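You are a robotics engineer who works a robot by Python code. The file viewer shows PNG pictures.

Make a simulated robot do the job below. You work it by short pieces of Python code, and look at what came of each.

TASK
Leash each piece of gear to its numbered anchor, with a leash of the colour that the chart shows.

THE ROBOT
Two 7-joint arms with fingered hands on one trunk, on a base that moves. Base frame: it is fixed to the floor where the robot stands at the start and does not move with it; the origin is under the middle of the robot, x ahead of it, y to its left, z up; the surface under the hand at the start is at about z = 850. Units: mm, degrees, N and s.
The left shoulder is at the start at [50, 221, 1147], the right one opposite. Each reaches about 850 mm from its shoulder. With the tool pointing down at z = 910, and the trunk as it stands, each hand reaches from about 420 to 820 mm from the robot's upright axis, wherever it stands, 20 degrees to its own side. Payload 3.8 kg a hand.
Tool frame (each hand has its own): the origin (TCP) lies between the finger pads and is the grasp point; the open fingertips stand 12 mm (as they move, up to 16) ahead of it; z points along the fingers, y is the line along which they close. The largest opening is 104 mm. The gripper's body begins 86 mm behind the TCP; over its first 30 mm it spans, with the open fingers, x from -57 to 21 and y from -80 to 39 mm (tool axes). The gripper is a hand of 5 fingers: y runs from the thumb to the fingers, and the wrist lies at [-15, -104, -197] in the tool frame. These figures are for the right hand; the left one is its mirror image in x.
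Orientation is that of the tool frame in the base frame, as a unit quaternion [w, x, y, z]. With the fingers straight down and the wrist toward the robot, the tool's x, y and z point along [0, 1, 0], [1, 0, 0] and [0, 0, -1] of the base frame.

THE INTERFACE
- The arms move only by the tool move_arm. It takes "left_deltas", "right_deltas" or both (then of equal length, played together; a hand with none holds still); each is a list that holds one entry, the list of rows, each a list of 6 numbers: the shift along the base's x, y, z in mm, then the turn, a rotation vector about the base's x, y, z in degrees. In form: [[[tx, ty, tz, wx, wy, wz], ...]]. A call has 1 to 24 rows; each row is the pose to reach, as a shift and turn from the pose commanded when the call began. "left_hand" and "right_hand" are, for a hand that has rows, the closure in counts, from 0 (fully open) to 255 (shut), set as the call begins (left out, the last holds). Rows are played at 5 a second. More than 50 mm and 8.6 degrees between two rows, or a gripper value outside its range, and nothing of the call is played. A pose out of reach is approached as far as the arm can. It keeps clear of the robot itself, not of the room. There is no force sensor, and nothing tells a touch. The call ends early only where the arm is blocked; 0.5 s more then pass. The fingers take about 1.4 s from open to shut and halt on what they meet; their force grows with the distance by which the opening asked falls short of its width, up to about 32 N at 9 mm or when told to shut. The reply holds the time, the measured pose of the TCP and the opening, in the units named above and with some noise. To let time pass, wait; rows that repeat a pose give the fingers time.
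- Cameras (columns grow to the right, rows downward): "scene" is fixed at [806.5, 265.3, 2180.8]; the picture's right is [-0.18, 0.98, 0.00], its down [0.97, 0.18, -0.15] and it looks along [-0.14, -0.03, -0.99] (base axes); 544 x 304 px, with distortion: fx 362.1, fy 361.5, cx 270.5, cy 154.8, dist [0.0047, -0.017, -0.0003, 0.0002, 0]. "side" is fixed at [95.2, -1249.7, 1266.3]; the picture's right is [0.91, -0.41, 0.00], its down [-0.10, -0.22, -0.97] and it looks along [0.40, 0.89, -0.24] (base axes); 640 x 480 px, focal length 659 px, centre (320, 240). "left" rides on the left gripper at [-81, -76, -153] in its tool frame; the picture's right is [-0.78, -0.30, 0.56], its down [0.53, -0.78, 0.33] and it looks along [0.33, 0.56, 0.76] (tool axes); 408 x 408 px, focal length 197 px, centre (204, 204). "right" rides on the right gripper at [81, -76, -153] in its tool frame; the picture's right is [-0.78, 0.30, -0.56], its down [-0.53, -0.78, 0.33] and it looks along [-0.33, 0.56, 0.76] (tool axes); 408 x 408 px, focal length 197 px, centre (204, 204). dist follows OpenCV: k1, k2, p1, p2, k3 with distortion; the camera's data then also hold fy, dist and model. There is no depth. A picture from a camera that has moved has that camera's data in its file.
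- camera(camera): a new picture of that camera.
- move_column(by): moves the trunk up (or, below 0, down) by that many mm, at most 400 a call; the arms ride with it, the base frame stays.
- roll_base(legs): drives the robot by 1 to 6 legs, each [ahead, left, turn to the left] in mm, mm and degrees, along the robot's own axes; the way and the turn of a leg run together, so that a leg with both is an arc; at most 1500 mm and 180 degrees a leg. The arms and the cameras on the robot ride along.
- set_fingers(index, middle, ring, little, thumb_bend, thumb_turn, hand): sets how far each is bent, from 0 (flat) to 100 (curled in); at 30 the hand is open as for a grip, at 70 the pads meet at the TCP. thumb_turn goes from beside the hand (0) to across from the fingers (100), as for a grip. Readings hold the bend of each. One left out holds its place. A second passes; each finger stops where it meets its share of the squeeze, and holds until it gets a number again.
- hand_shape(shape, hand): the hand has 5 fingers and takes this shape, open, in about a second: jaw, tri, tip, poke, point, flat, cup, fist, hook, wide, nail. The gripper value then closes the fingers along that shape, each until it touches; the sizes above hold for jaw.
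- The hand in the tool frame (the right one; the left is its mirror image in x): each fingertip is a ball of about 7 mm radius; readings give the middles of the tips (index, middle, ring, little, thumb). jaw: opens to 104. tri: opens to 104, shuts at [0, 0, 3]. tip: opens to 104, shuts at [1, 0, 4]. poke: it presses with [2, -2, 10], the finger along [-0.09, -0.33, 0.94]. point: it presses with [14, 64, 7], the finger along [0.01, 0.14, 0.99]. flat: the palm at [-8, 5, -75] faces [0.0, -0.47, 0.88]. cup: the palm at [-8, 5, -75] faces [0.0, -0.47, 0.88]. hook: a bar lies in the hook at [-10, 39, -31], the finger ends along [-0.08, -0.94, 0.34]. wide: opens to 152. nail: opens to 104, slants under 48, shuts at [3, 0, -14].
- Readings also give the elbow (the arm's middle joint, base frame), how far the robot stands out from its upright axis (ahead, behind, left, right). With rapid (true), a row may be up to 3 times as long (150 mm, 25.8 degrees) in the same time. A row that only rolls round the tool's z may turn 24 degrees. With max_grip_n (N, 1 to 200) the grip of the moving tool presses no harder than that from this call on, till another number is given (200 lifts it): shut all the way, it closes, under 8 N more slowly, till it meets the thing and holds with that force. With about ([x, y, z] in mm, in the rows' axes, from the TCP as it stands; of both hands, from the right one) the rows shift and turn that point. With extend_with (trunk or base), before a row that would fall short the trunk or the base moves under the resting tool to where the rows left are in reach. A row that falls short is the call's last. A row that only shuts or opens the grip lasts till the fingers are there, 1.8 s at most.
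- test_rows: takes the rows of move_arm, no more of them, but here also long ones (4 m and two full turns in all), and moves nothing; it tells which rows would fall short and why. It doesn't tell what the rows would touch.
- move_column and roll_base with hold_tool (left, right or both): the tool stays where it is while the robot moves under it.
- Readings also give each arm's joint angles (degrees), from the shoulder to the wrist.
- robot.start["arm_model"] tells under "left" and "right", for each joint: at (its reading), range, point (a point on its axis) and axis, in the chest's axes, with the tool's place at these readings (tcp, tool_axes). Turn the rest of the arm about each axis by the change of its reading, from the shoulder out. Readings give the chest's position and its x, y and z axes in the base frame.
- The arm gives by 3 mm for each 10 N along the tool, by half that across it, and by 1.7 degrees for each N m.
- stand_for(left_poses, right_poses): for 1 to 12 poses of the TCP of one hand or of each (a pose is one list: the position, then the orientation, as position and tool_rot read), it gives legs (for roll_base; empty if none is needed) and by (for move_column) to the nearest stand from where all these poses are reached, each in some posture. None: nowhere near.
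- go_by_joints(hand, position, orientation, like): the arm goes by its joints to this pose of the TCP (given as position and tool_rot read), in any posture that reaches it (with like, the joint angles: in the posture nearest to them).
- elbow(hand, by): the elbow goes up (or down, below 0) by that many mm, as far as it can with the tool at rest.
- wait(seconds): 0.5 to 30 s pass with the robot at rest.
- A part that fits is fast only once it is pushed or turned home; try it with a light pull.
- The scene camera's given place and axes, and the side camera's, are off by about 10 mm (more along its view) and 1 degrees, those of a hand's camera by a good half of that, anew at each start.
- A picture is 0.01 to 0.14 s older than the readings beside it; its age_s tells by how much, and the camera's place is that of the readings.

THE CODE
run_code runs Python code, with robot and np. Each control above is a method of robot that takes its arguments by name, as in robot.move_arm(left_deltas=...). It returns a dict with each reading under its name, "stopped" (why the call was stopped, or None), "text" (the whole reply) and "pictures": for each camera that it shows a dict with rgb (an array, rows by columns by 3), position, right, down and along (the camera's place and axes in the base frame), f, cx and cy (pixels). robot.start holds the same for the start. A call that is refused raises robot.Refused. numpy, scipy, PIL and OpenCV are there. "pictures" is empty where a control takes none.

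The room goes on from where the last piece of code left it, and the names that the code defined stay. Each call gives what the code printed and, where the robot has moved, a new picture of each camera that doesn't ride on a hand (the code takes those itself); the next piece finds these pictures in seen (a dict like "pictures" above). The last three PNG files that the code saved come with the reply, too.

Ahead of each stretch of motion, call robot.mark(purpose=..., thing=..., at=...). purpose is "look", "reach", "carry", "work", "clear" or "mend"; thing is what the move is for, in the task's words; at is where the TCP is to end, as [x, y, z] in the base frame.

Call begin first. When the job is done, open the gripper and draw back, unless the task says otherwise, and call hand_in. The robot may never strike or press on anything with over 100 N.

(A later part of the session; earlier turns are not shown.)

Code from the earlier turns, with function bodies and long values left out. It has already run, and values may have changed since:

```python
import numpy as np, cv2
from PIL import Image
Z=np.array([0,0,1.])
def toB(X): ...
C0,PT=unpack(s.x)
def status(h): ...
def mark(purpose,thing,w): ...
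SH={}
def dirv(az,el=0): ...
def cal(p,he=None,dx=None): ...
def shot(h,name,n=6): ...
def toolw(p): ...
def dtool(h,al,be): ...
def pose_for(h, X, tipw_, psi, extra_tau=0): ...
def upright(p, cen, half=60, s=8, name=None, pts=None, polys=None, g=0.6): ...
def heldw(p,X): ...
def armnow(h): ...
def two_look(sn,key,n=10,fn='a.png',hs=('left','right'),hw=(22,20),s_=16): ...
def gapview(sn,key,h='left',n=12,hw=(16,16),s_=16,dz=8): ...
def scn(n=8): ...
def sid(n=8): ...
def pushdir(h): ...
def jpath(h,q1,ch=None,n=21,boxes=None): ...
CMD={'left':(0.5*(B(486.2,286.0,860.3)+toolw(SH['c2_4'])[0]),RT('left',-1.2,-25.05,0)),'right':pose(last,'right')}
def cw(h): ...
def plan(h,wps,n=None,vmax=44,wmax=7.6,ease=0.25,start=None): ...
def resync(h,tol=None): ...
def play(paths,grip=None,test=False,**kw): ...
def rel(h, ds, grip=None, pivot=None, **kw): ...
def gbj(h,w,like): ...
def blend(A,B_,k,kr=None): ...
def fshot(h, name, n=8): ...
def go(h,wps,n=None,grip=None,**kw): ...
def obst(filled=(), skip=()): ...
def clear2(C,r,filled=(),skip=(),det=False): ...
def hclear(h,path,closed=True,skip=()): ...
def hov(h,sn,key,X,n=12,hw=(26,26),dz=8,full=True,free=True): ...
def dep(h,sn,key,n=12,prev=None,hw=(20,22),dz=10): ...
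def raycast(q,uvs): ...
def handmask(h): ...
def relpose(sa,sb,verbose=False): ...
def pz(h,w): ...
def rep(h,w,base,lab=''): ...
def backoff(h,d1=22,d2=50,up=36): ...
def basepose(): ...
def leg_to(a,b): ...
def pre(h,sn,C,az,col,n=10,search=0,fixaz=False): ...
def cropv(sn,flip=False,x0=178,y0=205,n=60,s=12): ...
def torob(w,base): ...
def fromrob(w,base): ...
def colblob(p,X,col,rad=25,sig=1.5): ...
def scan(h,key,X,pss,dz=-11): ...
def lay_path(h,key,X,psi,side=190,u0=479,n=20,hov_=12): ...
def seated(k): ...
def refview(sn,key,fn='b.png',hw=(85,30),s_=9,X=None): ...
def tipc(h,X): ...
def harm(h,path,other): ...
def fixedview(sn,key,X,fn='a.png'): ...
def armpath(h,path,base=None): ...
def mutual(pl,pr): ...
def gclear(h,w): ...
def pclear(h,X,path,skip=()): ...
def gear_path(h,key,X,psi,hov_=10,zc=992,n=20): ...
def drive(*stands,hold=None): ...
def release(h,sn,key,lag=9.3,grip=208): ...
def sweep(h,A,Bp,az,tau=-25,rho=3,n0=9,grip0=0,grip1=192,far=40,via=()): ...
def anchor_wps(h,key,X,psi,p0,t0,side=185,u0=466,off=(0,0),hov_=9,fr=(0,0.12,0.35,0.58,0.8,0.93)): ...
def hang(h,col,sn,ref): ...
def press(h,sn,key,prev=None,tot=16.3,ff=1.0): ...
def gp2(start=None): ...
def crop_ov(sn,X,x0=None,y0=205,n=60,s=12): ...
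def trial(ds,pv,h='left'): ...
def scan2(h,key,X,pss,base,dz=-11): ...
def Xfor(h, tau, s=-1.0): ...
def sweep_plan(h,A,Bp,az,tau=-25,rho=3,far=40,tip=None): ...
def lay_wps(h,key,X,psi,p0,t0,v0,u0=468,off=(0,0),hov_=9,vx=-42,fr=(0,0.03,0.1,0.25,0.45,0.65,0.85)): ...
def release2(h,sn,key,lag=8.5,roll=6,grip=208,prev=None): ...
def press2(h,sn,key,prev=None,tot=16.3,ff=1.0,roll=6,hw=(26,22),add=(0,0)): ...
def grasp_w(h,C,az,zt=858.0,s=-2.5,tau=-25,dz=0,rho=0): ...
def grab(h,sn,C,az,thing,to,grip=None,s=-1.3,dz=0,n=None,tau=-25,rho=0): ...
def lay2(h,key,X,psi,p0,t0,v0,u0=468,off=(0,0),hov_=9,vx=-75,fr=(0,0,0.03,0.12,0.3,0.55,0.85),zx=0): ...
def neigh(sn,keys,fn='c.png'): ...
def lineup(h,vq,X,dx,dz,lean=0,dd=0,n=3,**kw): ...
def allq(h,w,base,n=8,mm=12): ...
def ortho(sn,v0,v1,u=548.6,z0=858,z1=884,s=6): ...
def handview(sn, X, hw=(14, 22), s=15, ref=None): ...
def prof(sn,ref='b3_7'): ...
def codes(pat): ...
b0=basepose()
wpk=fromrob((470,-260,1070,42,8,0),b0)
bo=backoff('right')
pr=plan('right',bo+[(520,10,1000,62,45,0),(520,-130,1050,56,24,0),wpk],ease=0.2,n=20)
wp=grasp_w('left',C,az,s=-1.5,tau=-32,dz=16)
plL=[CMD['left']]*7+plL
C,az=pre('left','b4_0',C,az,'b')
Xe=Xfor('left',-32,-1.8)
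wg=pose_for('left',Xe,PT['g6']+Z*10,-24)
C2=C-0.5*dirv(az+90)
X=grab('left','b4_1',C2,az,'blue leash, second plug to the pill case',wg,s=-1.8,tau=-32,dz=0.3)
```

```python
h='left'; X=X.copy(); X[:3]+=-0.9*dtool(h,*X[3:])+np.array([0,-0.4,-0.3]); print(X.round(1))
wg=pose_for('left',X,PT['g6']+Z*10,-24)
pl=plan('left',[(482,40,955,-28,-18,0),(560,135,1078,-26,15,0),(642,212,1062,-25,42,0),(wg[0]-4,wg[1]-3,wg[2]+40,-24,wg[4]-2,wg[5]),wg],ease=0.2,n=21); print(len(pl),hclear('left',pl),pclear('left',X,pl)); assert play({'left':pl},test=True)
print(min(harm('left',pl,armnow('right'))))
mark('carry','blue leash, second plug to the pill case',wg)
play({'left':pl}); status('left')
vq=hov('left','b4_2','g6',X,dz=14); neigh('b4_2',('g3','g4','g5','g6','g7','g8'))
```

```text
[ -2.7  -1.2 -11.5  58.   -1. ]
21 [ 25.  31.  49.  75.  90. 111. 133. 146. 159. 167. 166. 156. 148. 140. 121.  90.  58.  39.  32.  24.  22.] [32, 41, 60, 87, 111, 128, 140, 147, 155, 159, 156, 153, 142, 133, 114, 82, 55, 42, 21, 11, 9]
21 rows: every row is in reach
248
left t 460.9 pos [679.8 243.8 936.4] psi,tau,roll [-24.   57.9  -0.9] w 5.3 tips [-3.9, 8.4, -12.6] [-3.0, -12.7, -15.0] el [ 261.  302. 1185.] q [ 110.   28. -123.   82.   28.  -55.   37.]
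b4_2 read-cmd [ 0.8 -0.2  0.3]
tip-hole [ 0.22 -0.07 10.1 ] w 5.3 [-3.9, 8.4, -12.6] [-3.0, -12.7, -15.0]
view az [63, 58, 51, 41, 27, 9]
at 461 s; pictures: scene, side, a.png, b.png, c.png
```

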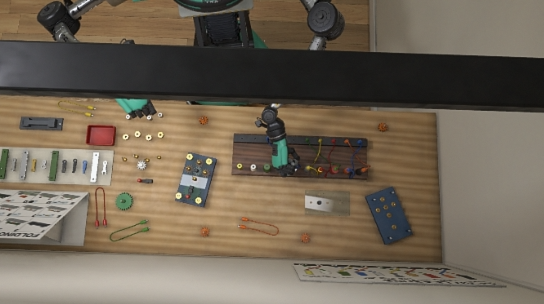

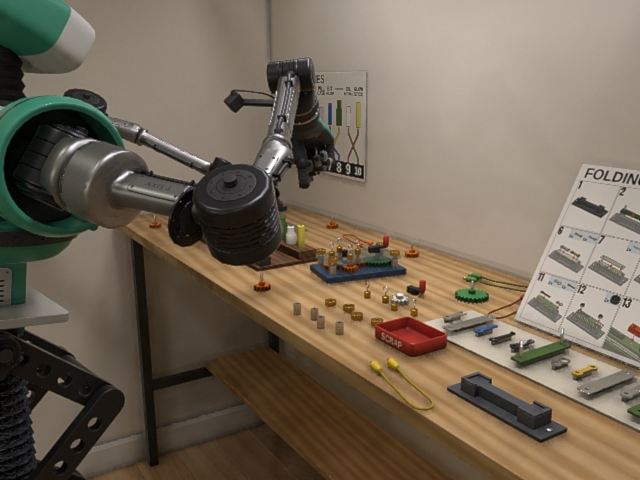

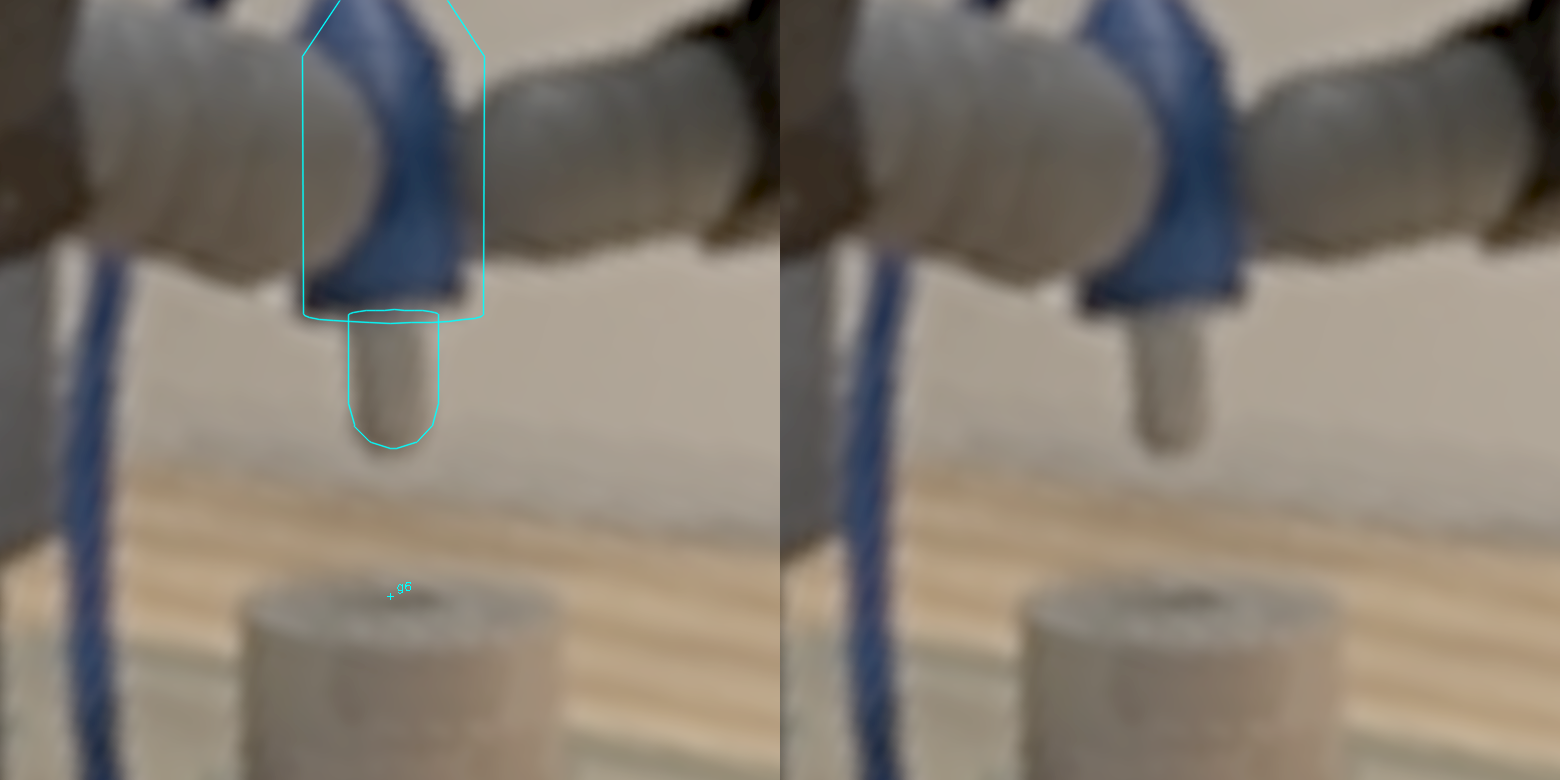

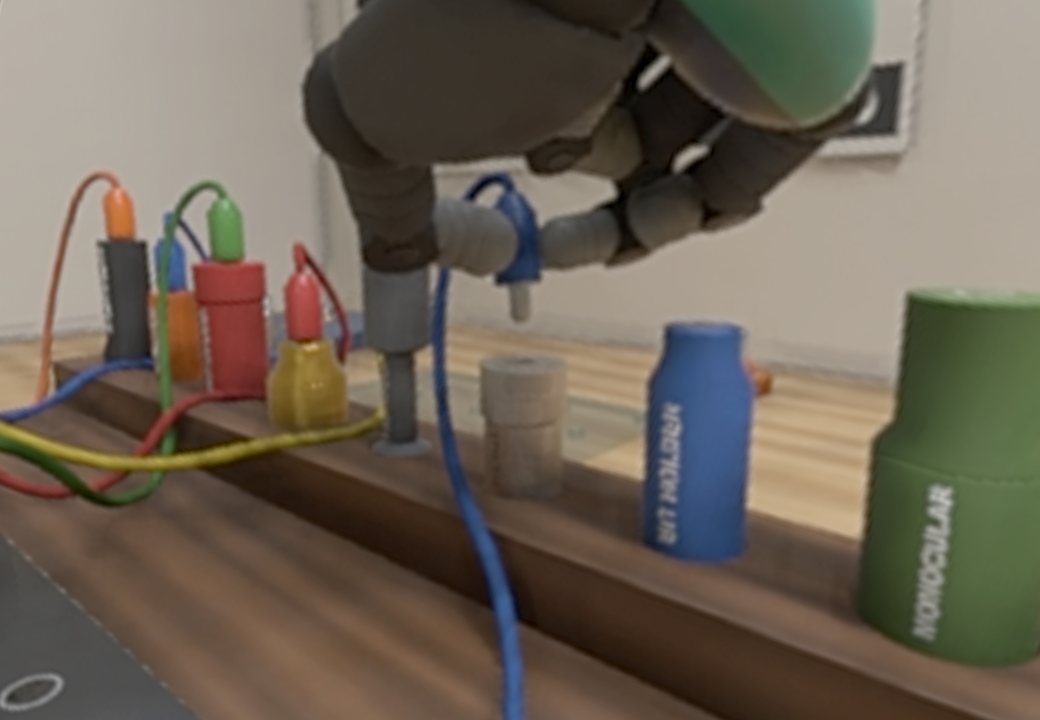

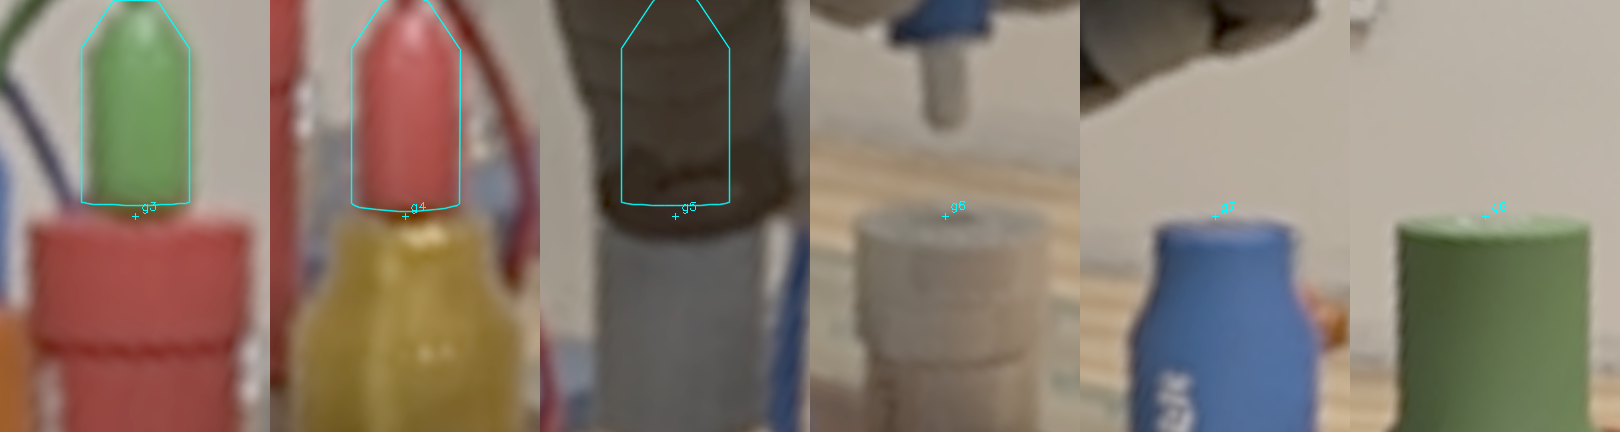

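```python
mark('work','blue leash, plug into the pill case',pose_for('left',X,PT['g6']-Z*8,-24))
lineup('left',vq,X,1.0,-12.6,1.5,-0.9,n=4,grip=255,max_grip_n=8)
im=dep('left','b4_3','g6',hw=(26,22))
```

```text
b4_3 lag(read-cmd) [-0.9  1.   1.4] w 5.1 [-3.9, 8.4, -12.6] [-3.0, -12.7, -15.0]
at 462 s; pictures: scene, side, a.png
```

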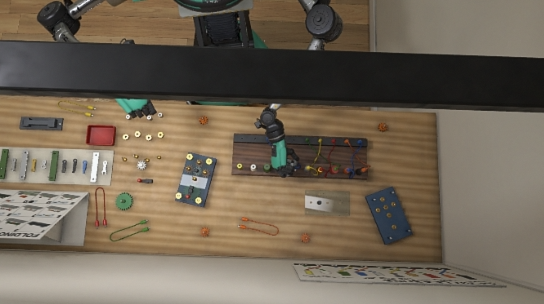

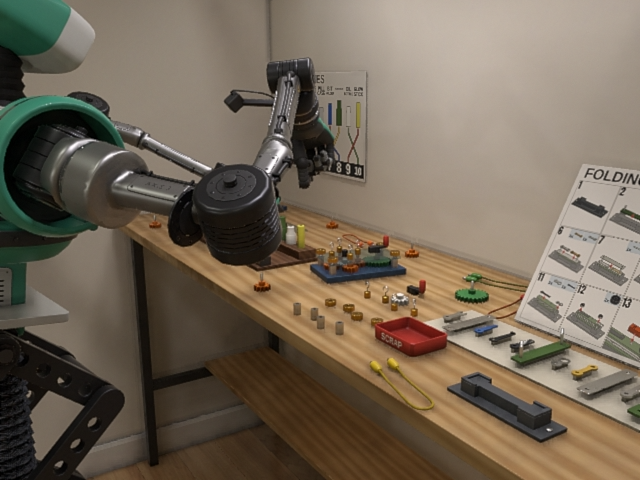

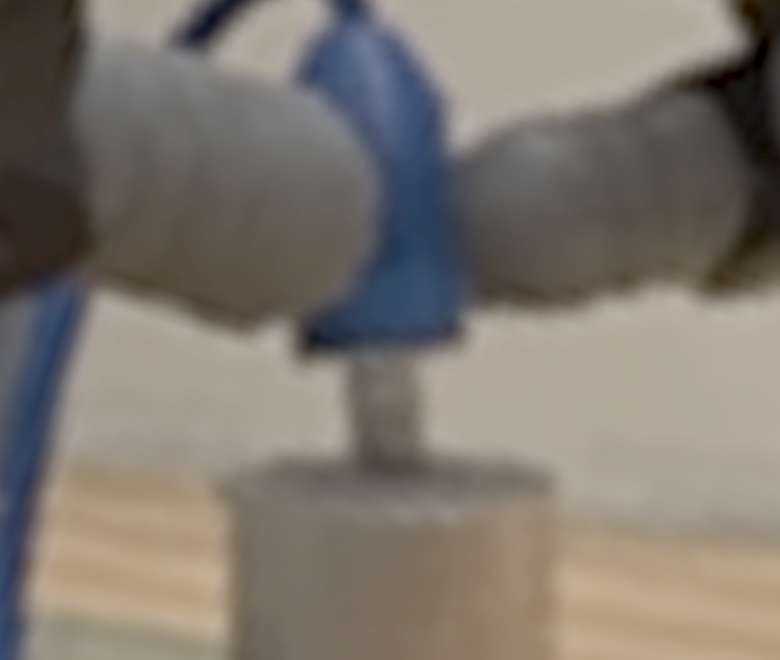

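```python
shot('left','b4_3',24)
def hv2(sns,X,ref,fn='a.png',hw=(16,26),g=0.8,dz=5):
    ims=[]
    for sn in sns:
        p=dict(SH[ref]); p['rgb']=SH[sn]['rgb']; q=cal(p); F,d_=heldw(SH[ref],X)
        i_=upright(q,F+d_*dz,hw,15,None,None,None,g=g)[0].copy()
        for y in range(0,i_.shape[0],30): cv2.line(i_,(0,y),(10,y),(0,255,255),1); cv2.putText(i_,str(y),(12,y+4),0,0.35,(0,255,255),1)
        ims.append(i_)
    Image.fromarray(np.hstack(ims)).save(fn)
hv2(['b4_2','b4_3'],X,'b4_2')
hv2(['y2_2','y2_3'],np.array([-2.8,-1.1,-11.1,65,-1]),'y2_2','b.png')
```

```text
at 462 s; pictures: a.png, b.png
```

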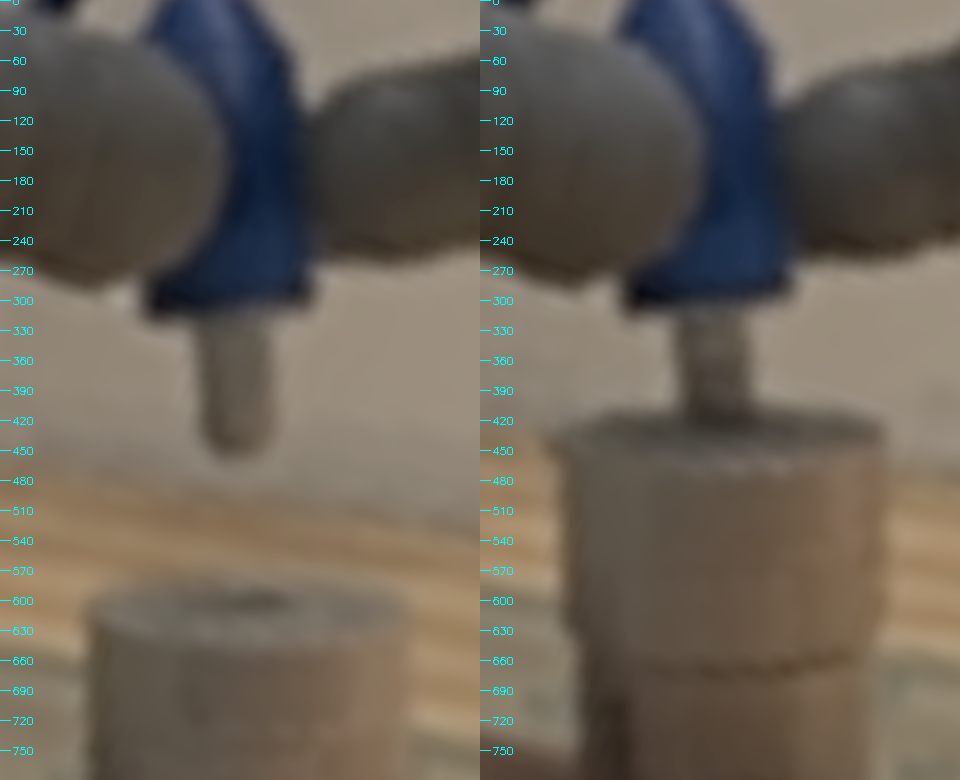

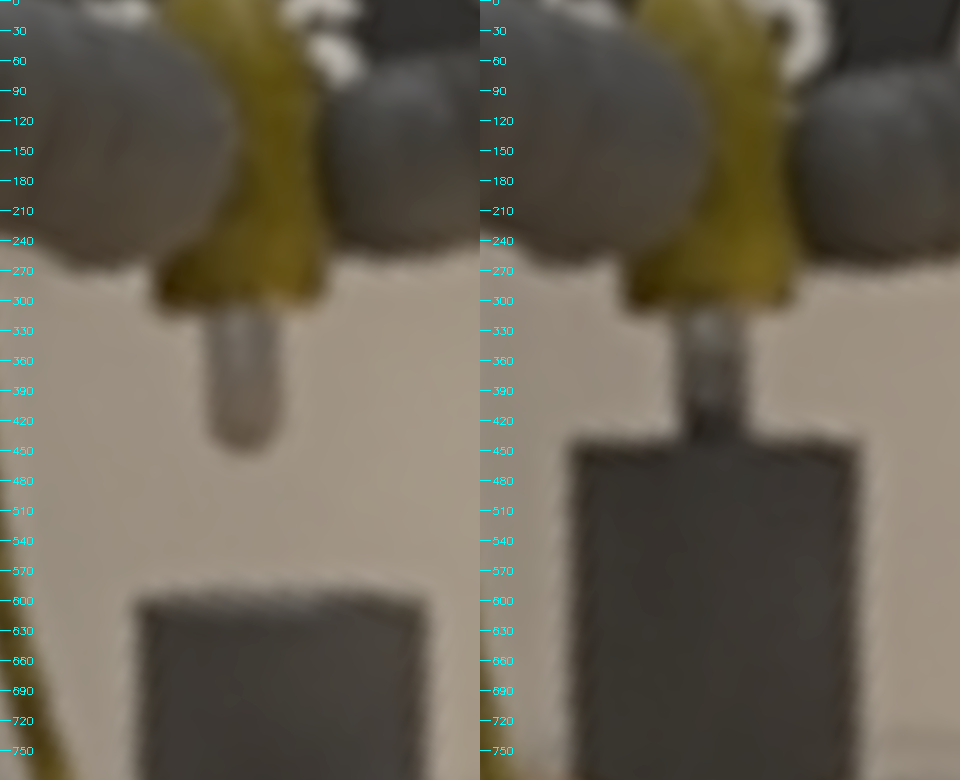

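```python
r_=toB(vq['right'])
im=press2('left','b4_4','g6',prev=im,tot=16.3,ff=0.85,roll=1,add=tuple(r_[:2]*0.6))
```

```text
b4_4 lag(read-cmd) [-0.4  0.5 10.3] w 3.0 [-3.9, 8.4, -12.6] [1.2, -11.3, -15.5]
camera below top -14.2 roll -0.6
at 464 s; pictures: scene, side, a.png
```

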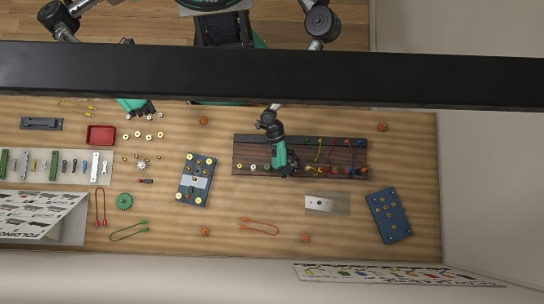

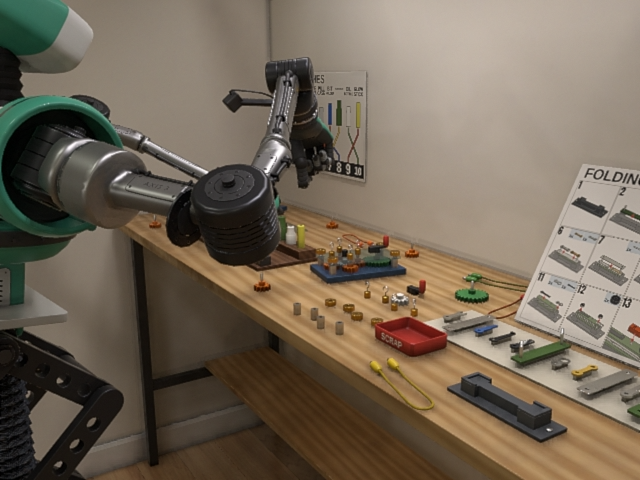

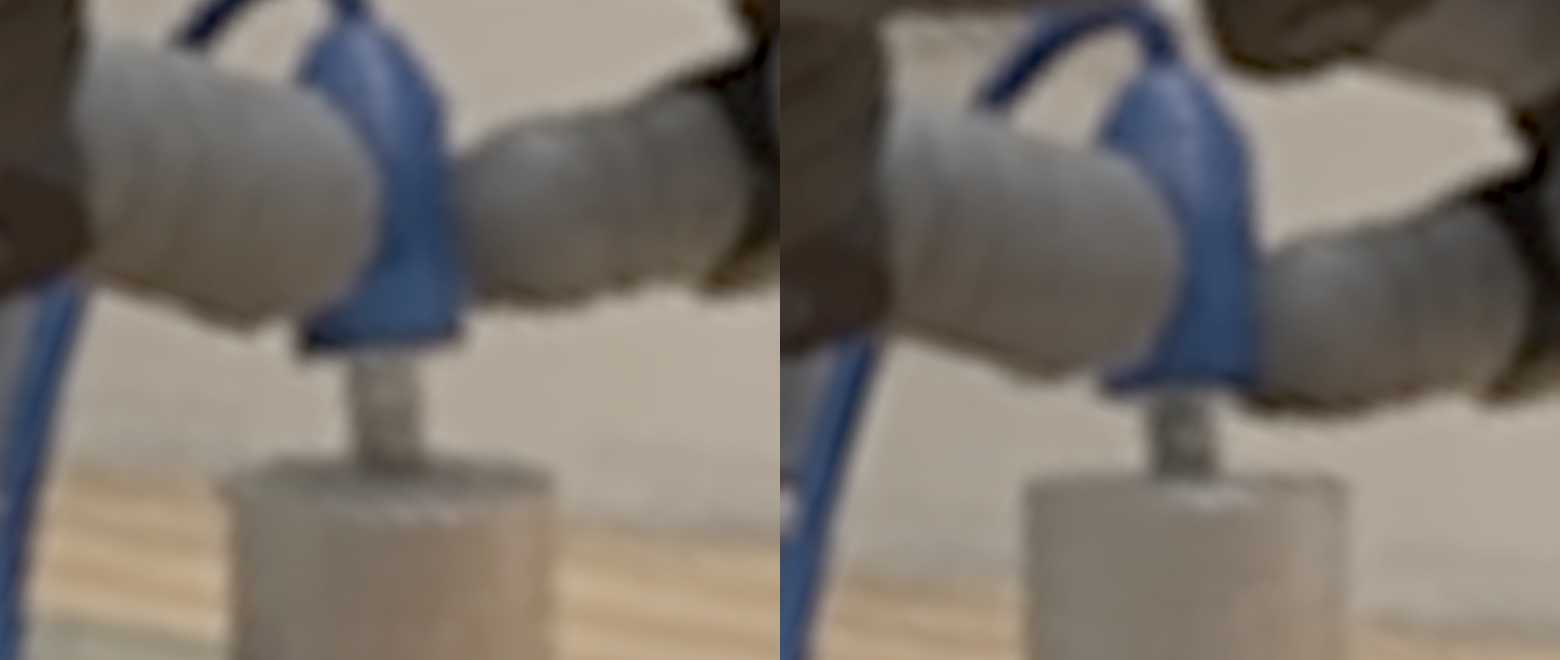

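```python
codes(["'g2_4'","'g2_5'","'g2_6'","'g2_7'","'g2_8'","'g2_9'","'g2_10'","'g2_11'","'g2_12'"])
status('left'); print(np.round(cw('left'),1))
q=cal(SH['b4_4']); upright(q,PT['g6']+Z*15,(70,50),8,'a.png',None,None,g=0.6)
fixedview('b4_4','g6',X,'b.png')
```

```text
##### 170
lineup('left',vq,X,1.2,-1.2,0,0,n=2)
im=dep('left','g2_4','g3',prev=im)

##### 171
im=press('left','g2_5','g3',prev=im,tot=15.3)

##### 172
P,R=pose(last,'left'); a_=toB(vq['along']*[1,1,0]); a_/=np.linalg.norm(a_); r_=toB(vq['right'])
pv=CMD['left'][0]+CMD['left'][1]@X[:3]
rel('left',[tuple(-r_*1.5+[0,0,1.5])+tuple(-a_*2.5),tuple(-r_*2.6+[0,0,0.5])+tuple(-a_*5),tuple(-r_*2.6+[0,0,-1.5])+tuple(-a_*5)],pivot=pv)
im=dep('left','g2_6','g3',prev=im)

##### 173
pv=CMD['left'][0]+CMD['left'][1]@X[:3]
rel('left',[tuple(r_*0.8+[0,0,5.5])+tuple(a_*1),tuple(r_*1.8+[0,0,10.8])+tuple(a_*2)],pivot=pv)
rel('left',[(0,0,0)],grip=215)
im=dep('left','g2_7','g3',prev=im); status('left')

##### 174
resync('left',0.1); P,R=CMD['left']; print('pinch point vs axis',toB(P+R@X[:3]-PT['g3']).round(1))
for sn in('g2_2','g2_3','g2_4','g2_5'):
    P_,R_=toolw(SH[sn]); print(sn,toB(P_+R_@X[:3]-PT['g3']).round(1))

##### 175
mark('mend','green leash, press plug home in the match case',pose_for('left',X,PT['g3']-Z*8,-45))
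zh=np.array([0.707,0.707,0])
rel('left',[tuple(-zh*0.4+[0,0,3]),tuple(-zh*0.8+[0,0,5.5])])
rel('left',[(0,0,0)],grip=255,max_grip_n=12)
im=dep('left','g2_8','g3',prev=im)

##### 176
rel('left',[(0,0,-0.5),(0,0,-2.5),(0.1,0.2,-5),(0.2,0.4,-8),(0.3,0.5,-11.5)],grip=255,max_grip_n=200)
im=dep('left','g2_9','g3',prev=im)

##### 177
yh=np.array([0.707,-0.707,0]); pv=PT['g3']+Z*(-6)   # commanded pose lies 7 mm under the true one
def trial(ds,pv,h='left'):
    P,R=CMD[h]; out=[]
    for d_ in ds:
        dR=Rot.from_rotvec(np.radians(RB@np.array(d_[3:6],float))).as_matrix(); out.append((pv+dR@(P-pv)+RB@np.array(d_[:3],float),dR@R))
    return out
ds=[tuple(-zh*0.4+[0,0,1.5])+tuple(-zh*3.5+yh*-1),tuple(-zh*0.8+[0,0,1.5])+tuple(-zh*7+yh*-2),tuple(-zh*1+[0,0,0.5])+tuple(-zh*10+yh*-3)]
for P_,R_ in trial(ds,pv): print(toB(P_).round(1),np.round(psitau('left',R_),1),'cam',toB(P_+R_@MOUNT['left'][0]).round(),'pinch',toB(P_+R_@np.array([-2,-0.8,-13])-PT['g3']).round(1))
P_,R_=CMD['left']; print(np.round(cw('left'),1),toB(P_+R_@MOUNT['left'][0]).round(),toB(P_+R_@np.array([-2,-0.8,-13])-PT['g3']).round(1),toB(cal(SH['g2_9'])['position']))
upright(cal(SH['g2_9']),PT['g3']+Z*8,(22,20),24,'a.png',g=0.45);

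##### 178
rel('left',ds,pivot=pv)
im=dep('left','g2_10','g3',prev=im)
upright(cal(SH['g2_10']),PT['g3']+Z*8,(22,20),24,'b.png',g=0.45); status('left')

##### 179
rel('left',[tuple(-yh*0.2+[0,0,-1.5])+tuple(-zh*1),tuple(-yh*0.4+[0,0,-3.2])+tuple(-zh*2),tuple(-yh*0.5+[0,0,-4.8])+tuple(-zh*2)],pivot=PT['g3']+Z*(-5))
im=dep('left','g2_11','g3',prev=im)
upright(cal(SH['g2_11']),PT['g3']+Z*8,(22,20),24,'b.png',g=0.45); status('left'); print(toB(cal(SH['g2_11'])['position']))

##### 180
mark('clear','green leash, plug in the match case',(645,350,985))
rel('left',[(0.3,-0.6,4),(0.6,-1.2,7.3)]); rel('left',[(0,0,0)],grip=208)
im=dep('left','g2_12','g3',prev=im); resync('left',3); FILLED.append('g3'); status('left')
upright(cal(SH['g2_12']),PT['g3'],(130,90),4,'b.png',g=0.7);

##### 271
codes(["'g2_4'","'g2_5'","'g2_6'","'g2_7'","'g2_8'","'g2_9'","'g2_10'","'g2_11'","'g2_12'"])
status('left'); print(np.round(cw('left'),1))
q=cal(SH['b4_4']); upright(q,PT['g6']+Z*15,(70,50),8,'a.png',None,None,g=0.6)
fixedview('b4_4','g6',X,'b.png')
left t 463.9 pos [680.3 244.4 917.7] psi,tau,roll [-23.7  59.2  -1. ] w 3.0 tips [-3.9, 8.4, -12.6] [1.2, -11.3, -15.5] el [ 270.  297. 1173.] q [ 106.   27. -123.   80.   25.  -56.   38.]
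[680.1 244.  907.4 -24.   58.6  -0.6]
at 464 s; pictures: a.png, b.png
```

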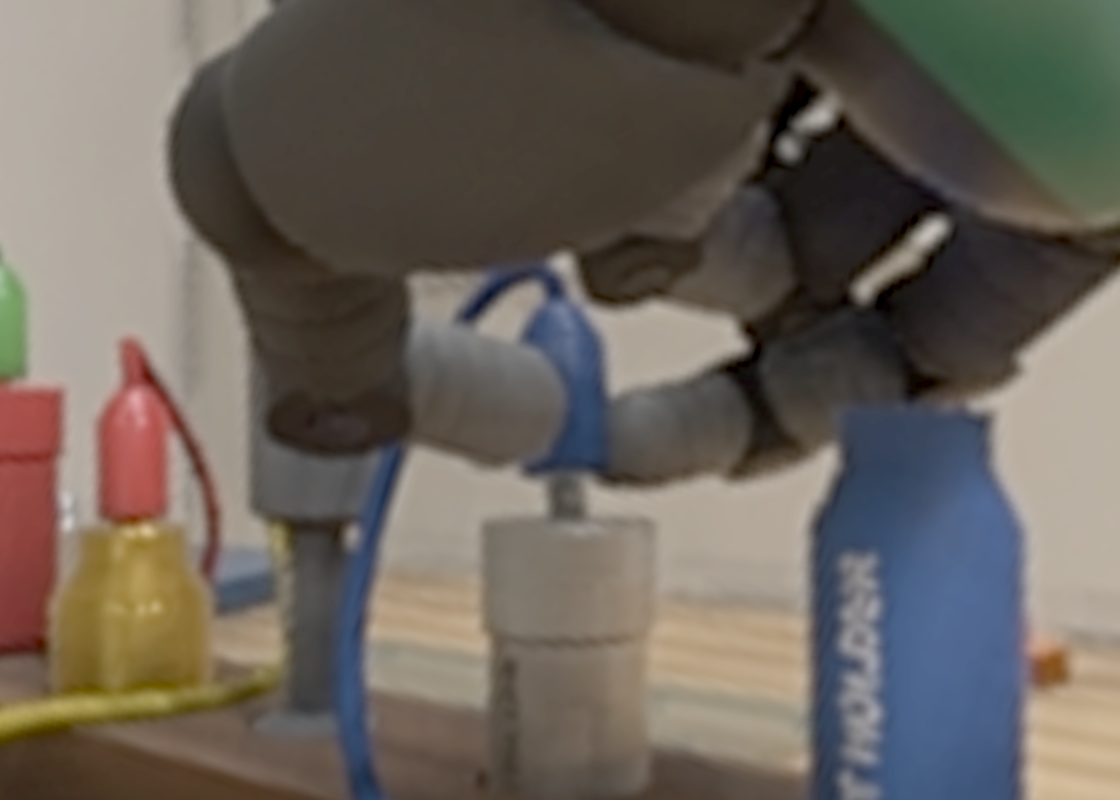

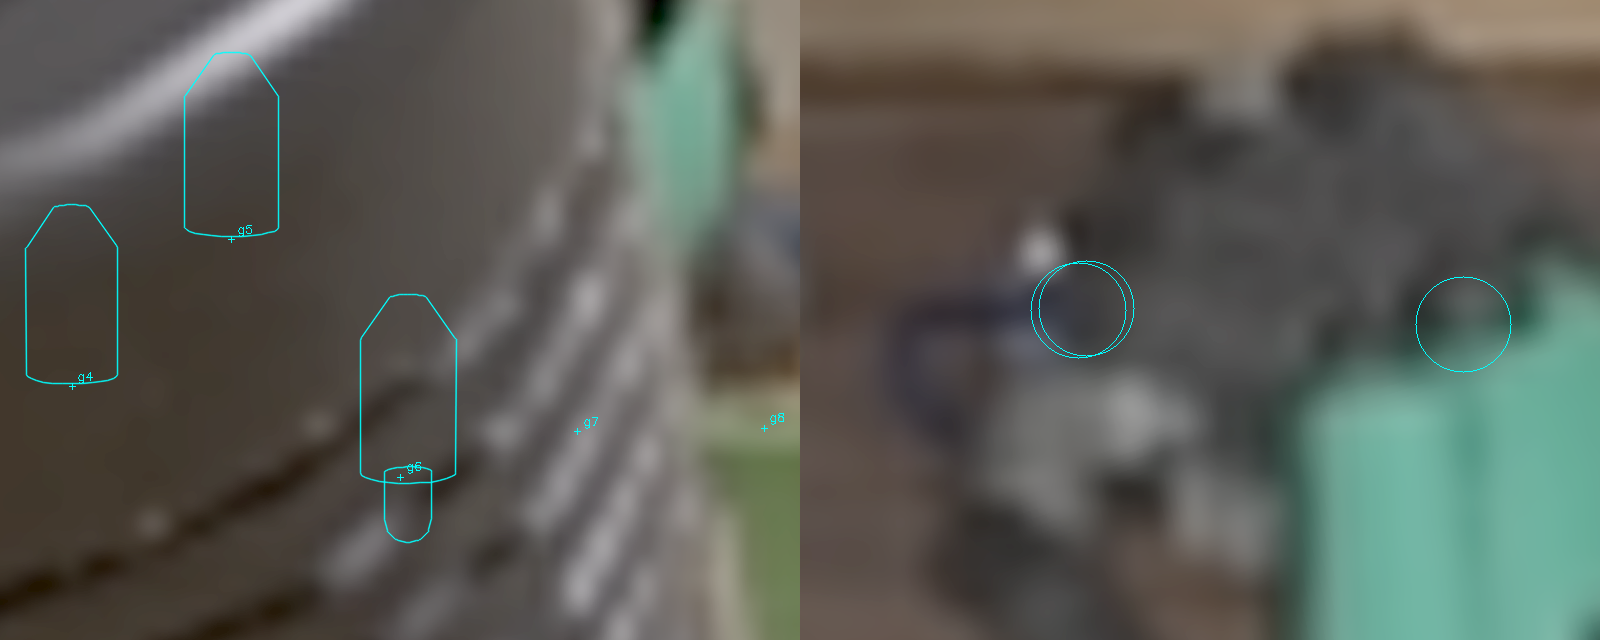

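```python
h='left'; P,R=CMD[h]; zh=toB(R[:,2])*[1,1,0]; zh/=np.linalg.norm(zh); yh=toB(R[:,1])*[1,1,0]; yh/=np.linalg.norm(yh); print(zh,yh)
mark('mend','blue leash, press plug home in the pill case',np.array(cw(h)[:3])+[0,0,8])
rel(h,[tuple(-zh*2.2+Z*4.5),tuple(-zh*3.2+Z*8),tuple(-zh*2.8+Z*10.3)])
im=dep(h,'b4_5','g6',prev=im,hw=(26,22))
```

```text
[ 0.41  0.91 -0.  ] [ 0.91 -0.41  0.  ]
b4_5 lag(read-cmd) [-0.2  1.3  0.8] w 2.9 [-3.9, 8.4, -12.6] [-0.2, -11.0, -15.2]
at 465 s; pictures: scene, side, a.png
```

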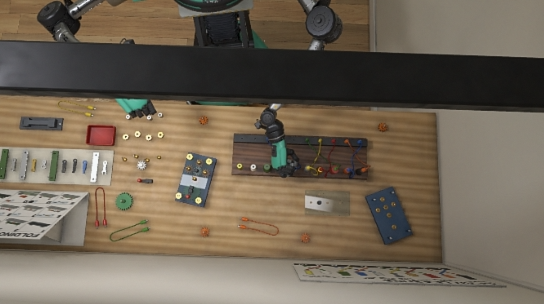

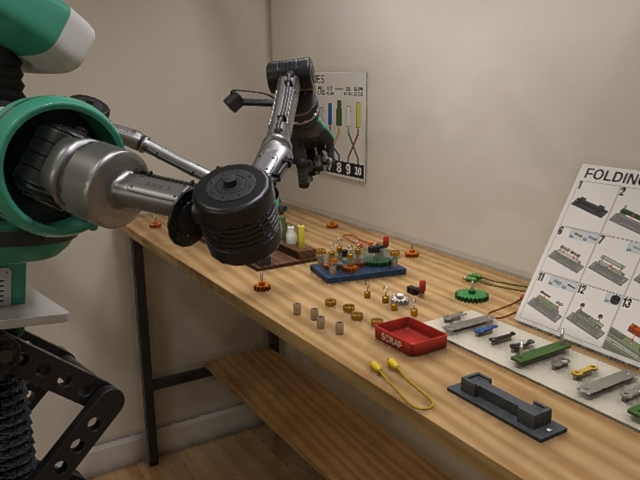

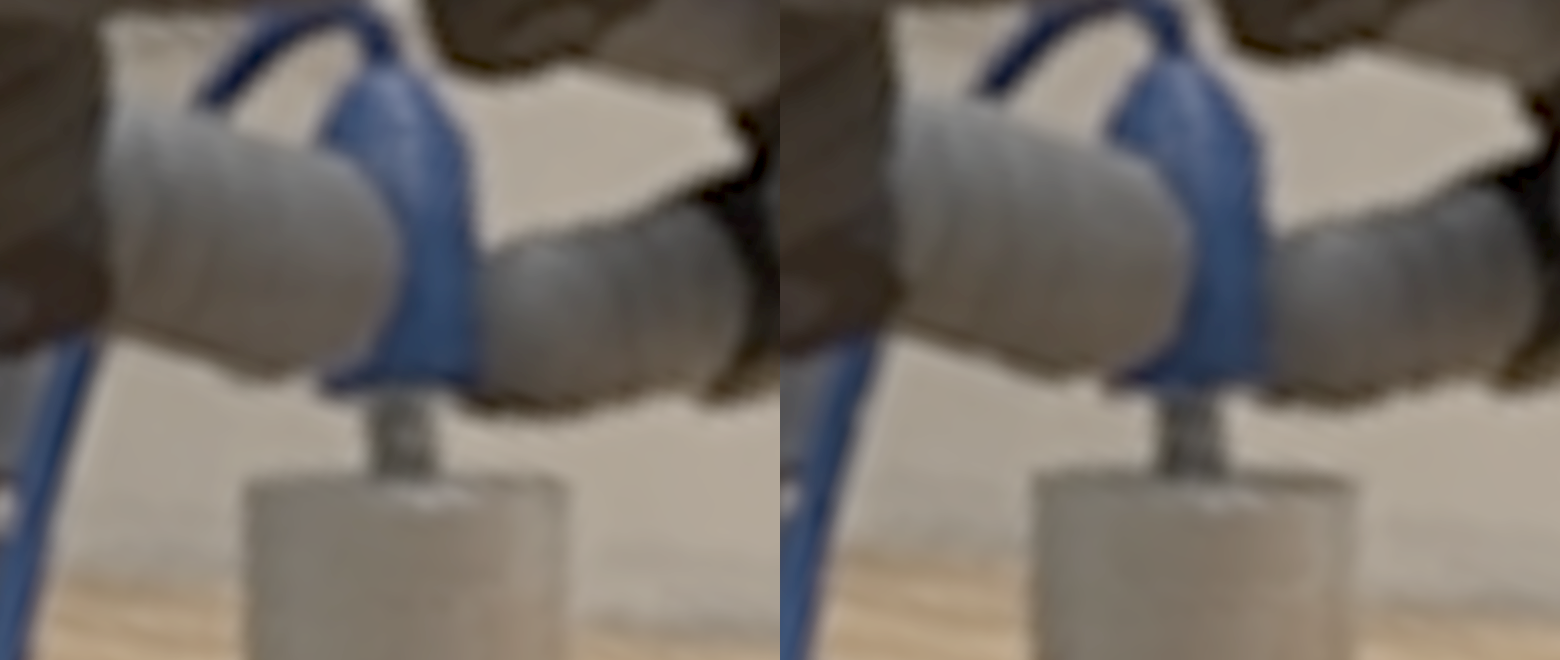

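```python
rel(h,[(0,0,0)],grip=216)
p=shot(h,'b4_6a',12)
rel(h,[tuple(Z*2.2)+tuple(-zh*1.5),tuple(Z*4.0)+tuple(-zh*3)],pivot=CMD[h][0]+CMD[h][1]@X[:3])
im=dep(h,'b4_6','g6',prev=im,hw=(26,22)); status(h)
for sn in('b4_2','b4_3','b4_4','b4_5','b4_6a','b4_6'):
    P_,R_=toolw(SH[sn]); d_=toB(P_+R_@X[:3]-PT['g6']); print(sn,d_.round(1),'zh %.1f yh %.1f'%(d_@zh,d_@yh))
d_=toB(CMD[h][0]+CMD[h][1]@X[:3]-PT['g6']); print('cmd',d_.round(1),'zh %.1f yh %.1f'%(d_@zh,d_@yh))
```

```text
b4_6 lag(read-cmd) [-1.1  0.9  0.9] w 15.7 [-3.3, 14.7, -13.4] [-1.9, -15.6, -14.9]
left t 467.2 pos [678.3 242.6 923.1] psi,tau,roll [-24.   58.8  -3.7] w 15.7 tips [-3.3, 14.7, -13.4] [-1.9, -15.6, -14.9] el [ 266.  303. 1174.] q [ 107.   29. -123.   83.   22.  -56.   41.]
b4_2 [ 0.2 -0.1 28.1] zh 0.0 yh 0.2
b4_3 [-0.4 -0.8 16.9] zh -0.9 yh -0.1
b4_4 [1.2 0.2 9.4] zh 0.7 yh 1.0
b4_5 [ 0.2 -1.5 10.3] zh -1.3 yh 0.8
b4_6a [ 1.4 -2.9  8.8] zh -2.1 yh 2.5
b4_6 [-0.6 -1.9 14.4] zh -2.0 yh 0.2
cmd [ 0.4 -2.8 13.5] zh -2.4 yh 1.5
at 467 s; pictures: scene, side, a.png
```

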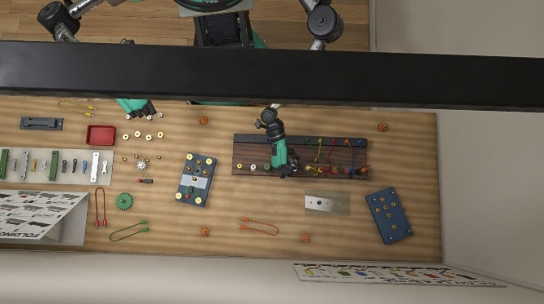

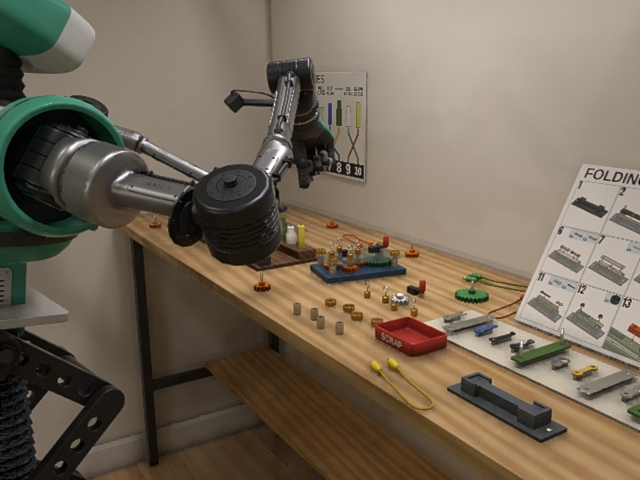

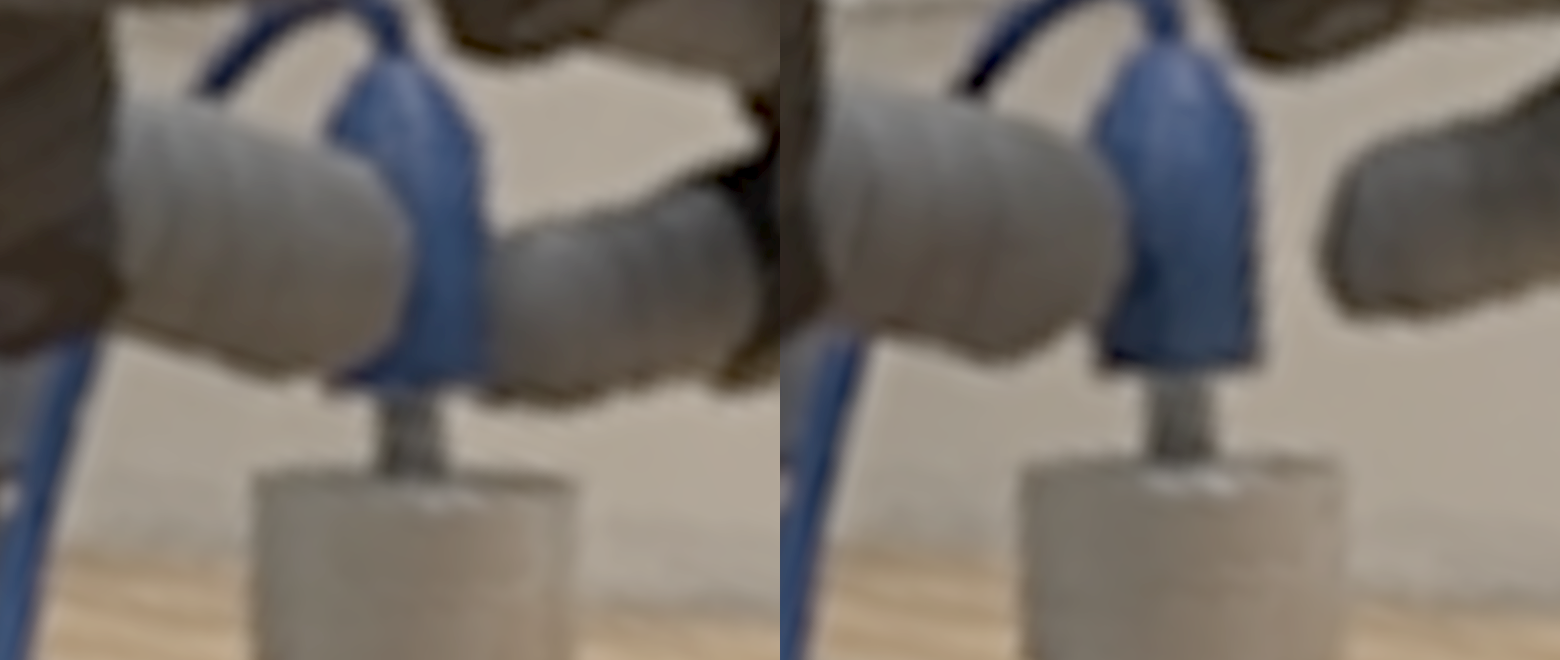

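```python
rel(h,[tuple(yh*0.5+zh*0.2+Z*0.6)],grip=255,max_grip_n=14); 
im=dep(h,'b4_7','g6',prev=im,hw=(26,22)); status(h)
```

```text
b4_7 lag(read-cmd) [-0.5  1.1  0.1] w 6.7 [-4.4, 9.2, -13.4] [-3.1, -11.9, -15.9]
left t 468.5 pos [679.6 242.9 922.6] psi,tau,roll [-24.   58.8  -3.7] w 6.7 tips [-4.4, 9.2, -13.4] [-3.1, -11.9, -15.9] el [ 266.  303. 1174.] q [ 107.   29. -123.   83.   22.  -56.   41.]
at 469 s; pictures: scene, side, a.png
```

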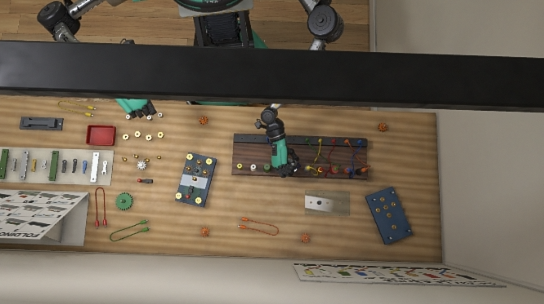

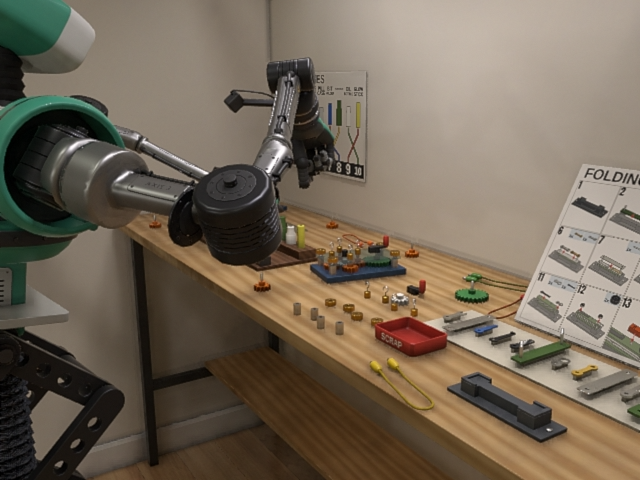

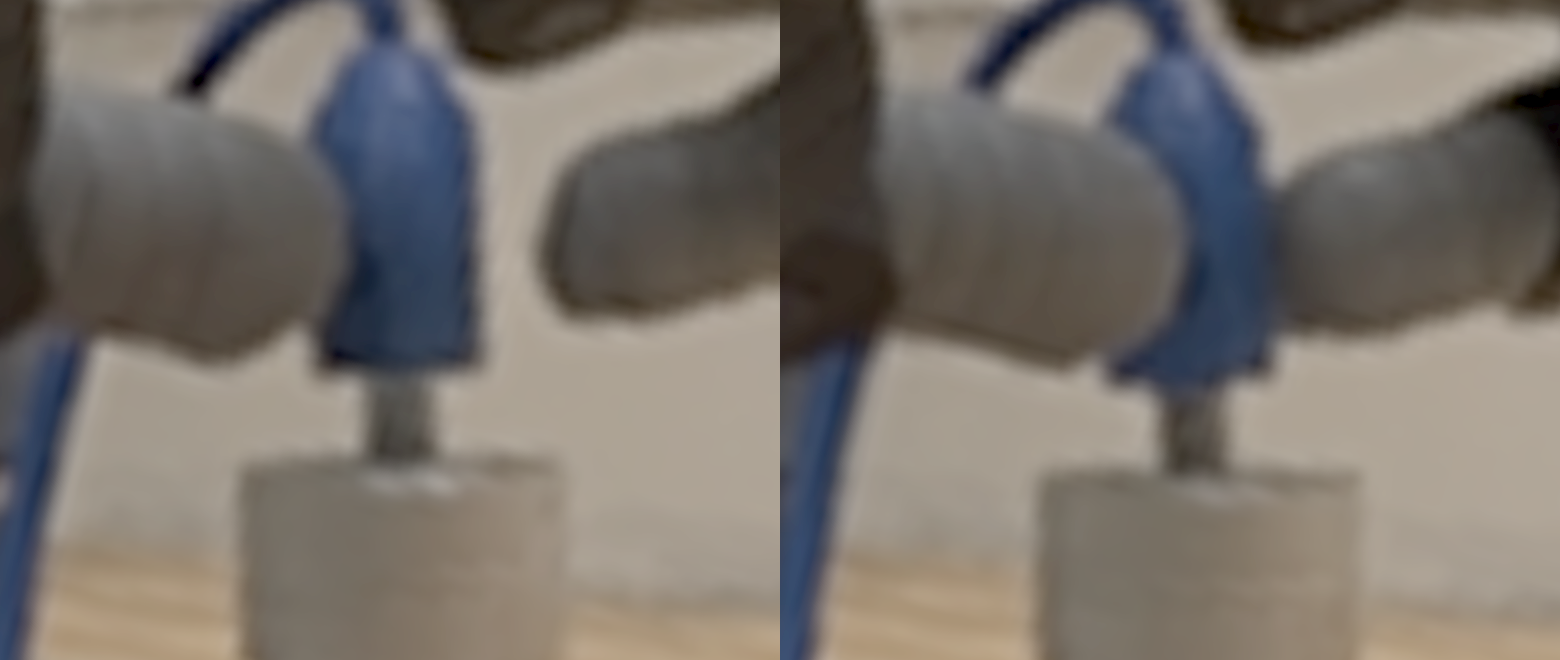

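```python
mark('work','blue leash, press plug home in the pill case',np.array(cw(h)[:3])-[0,0,13])
rel(h,[tuple(yh*0.8+zh*0.4-Z*0.5),tuple(yh*1.3+zh*0.9-Z*2.5),tuple(yh*1.5+zh*1.4-Z*5),tuple(yh*1.5+zh*1.8-Z*7.5)],grip=255,max_grip_n=200)
im=dep(h,'b4_8','g6',prev=im,hw=(26,22)); status(h)
```

```text
b4_8 lag(read-cmd) [-1.3  1.7  5.4] w 3.0 [-3.2, 9.2, -12.5] [-1.3, -11.3, -16.3]
left t 469.7 pos [681.2 244.  921.1] psi,tau,roll [-23.8  58.9  -4. ] w 3.0 tips [-3.2, 9.2, -12.5] [-1.3, -11.3, -16.3] el [ 263.  300. 1169.] q [ 106.   28. -122.   81.   22.  -56.   42.]
at 471 s; pictures: scene, side, a.png
```

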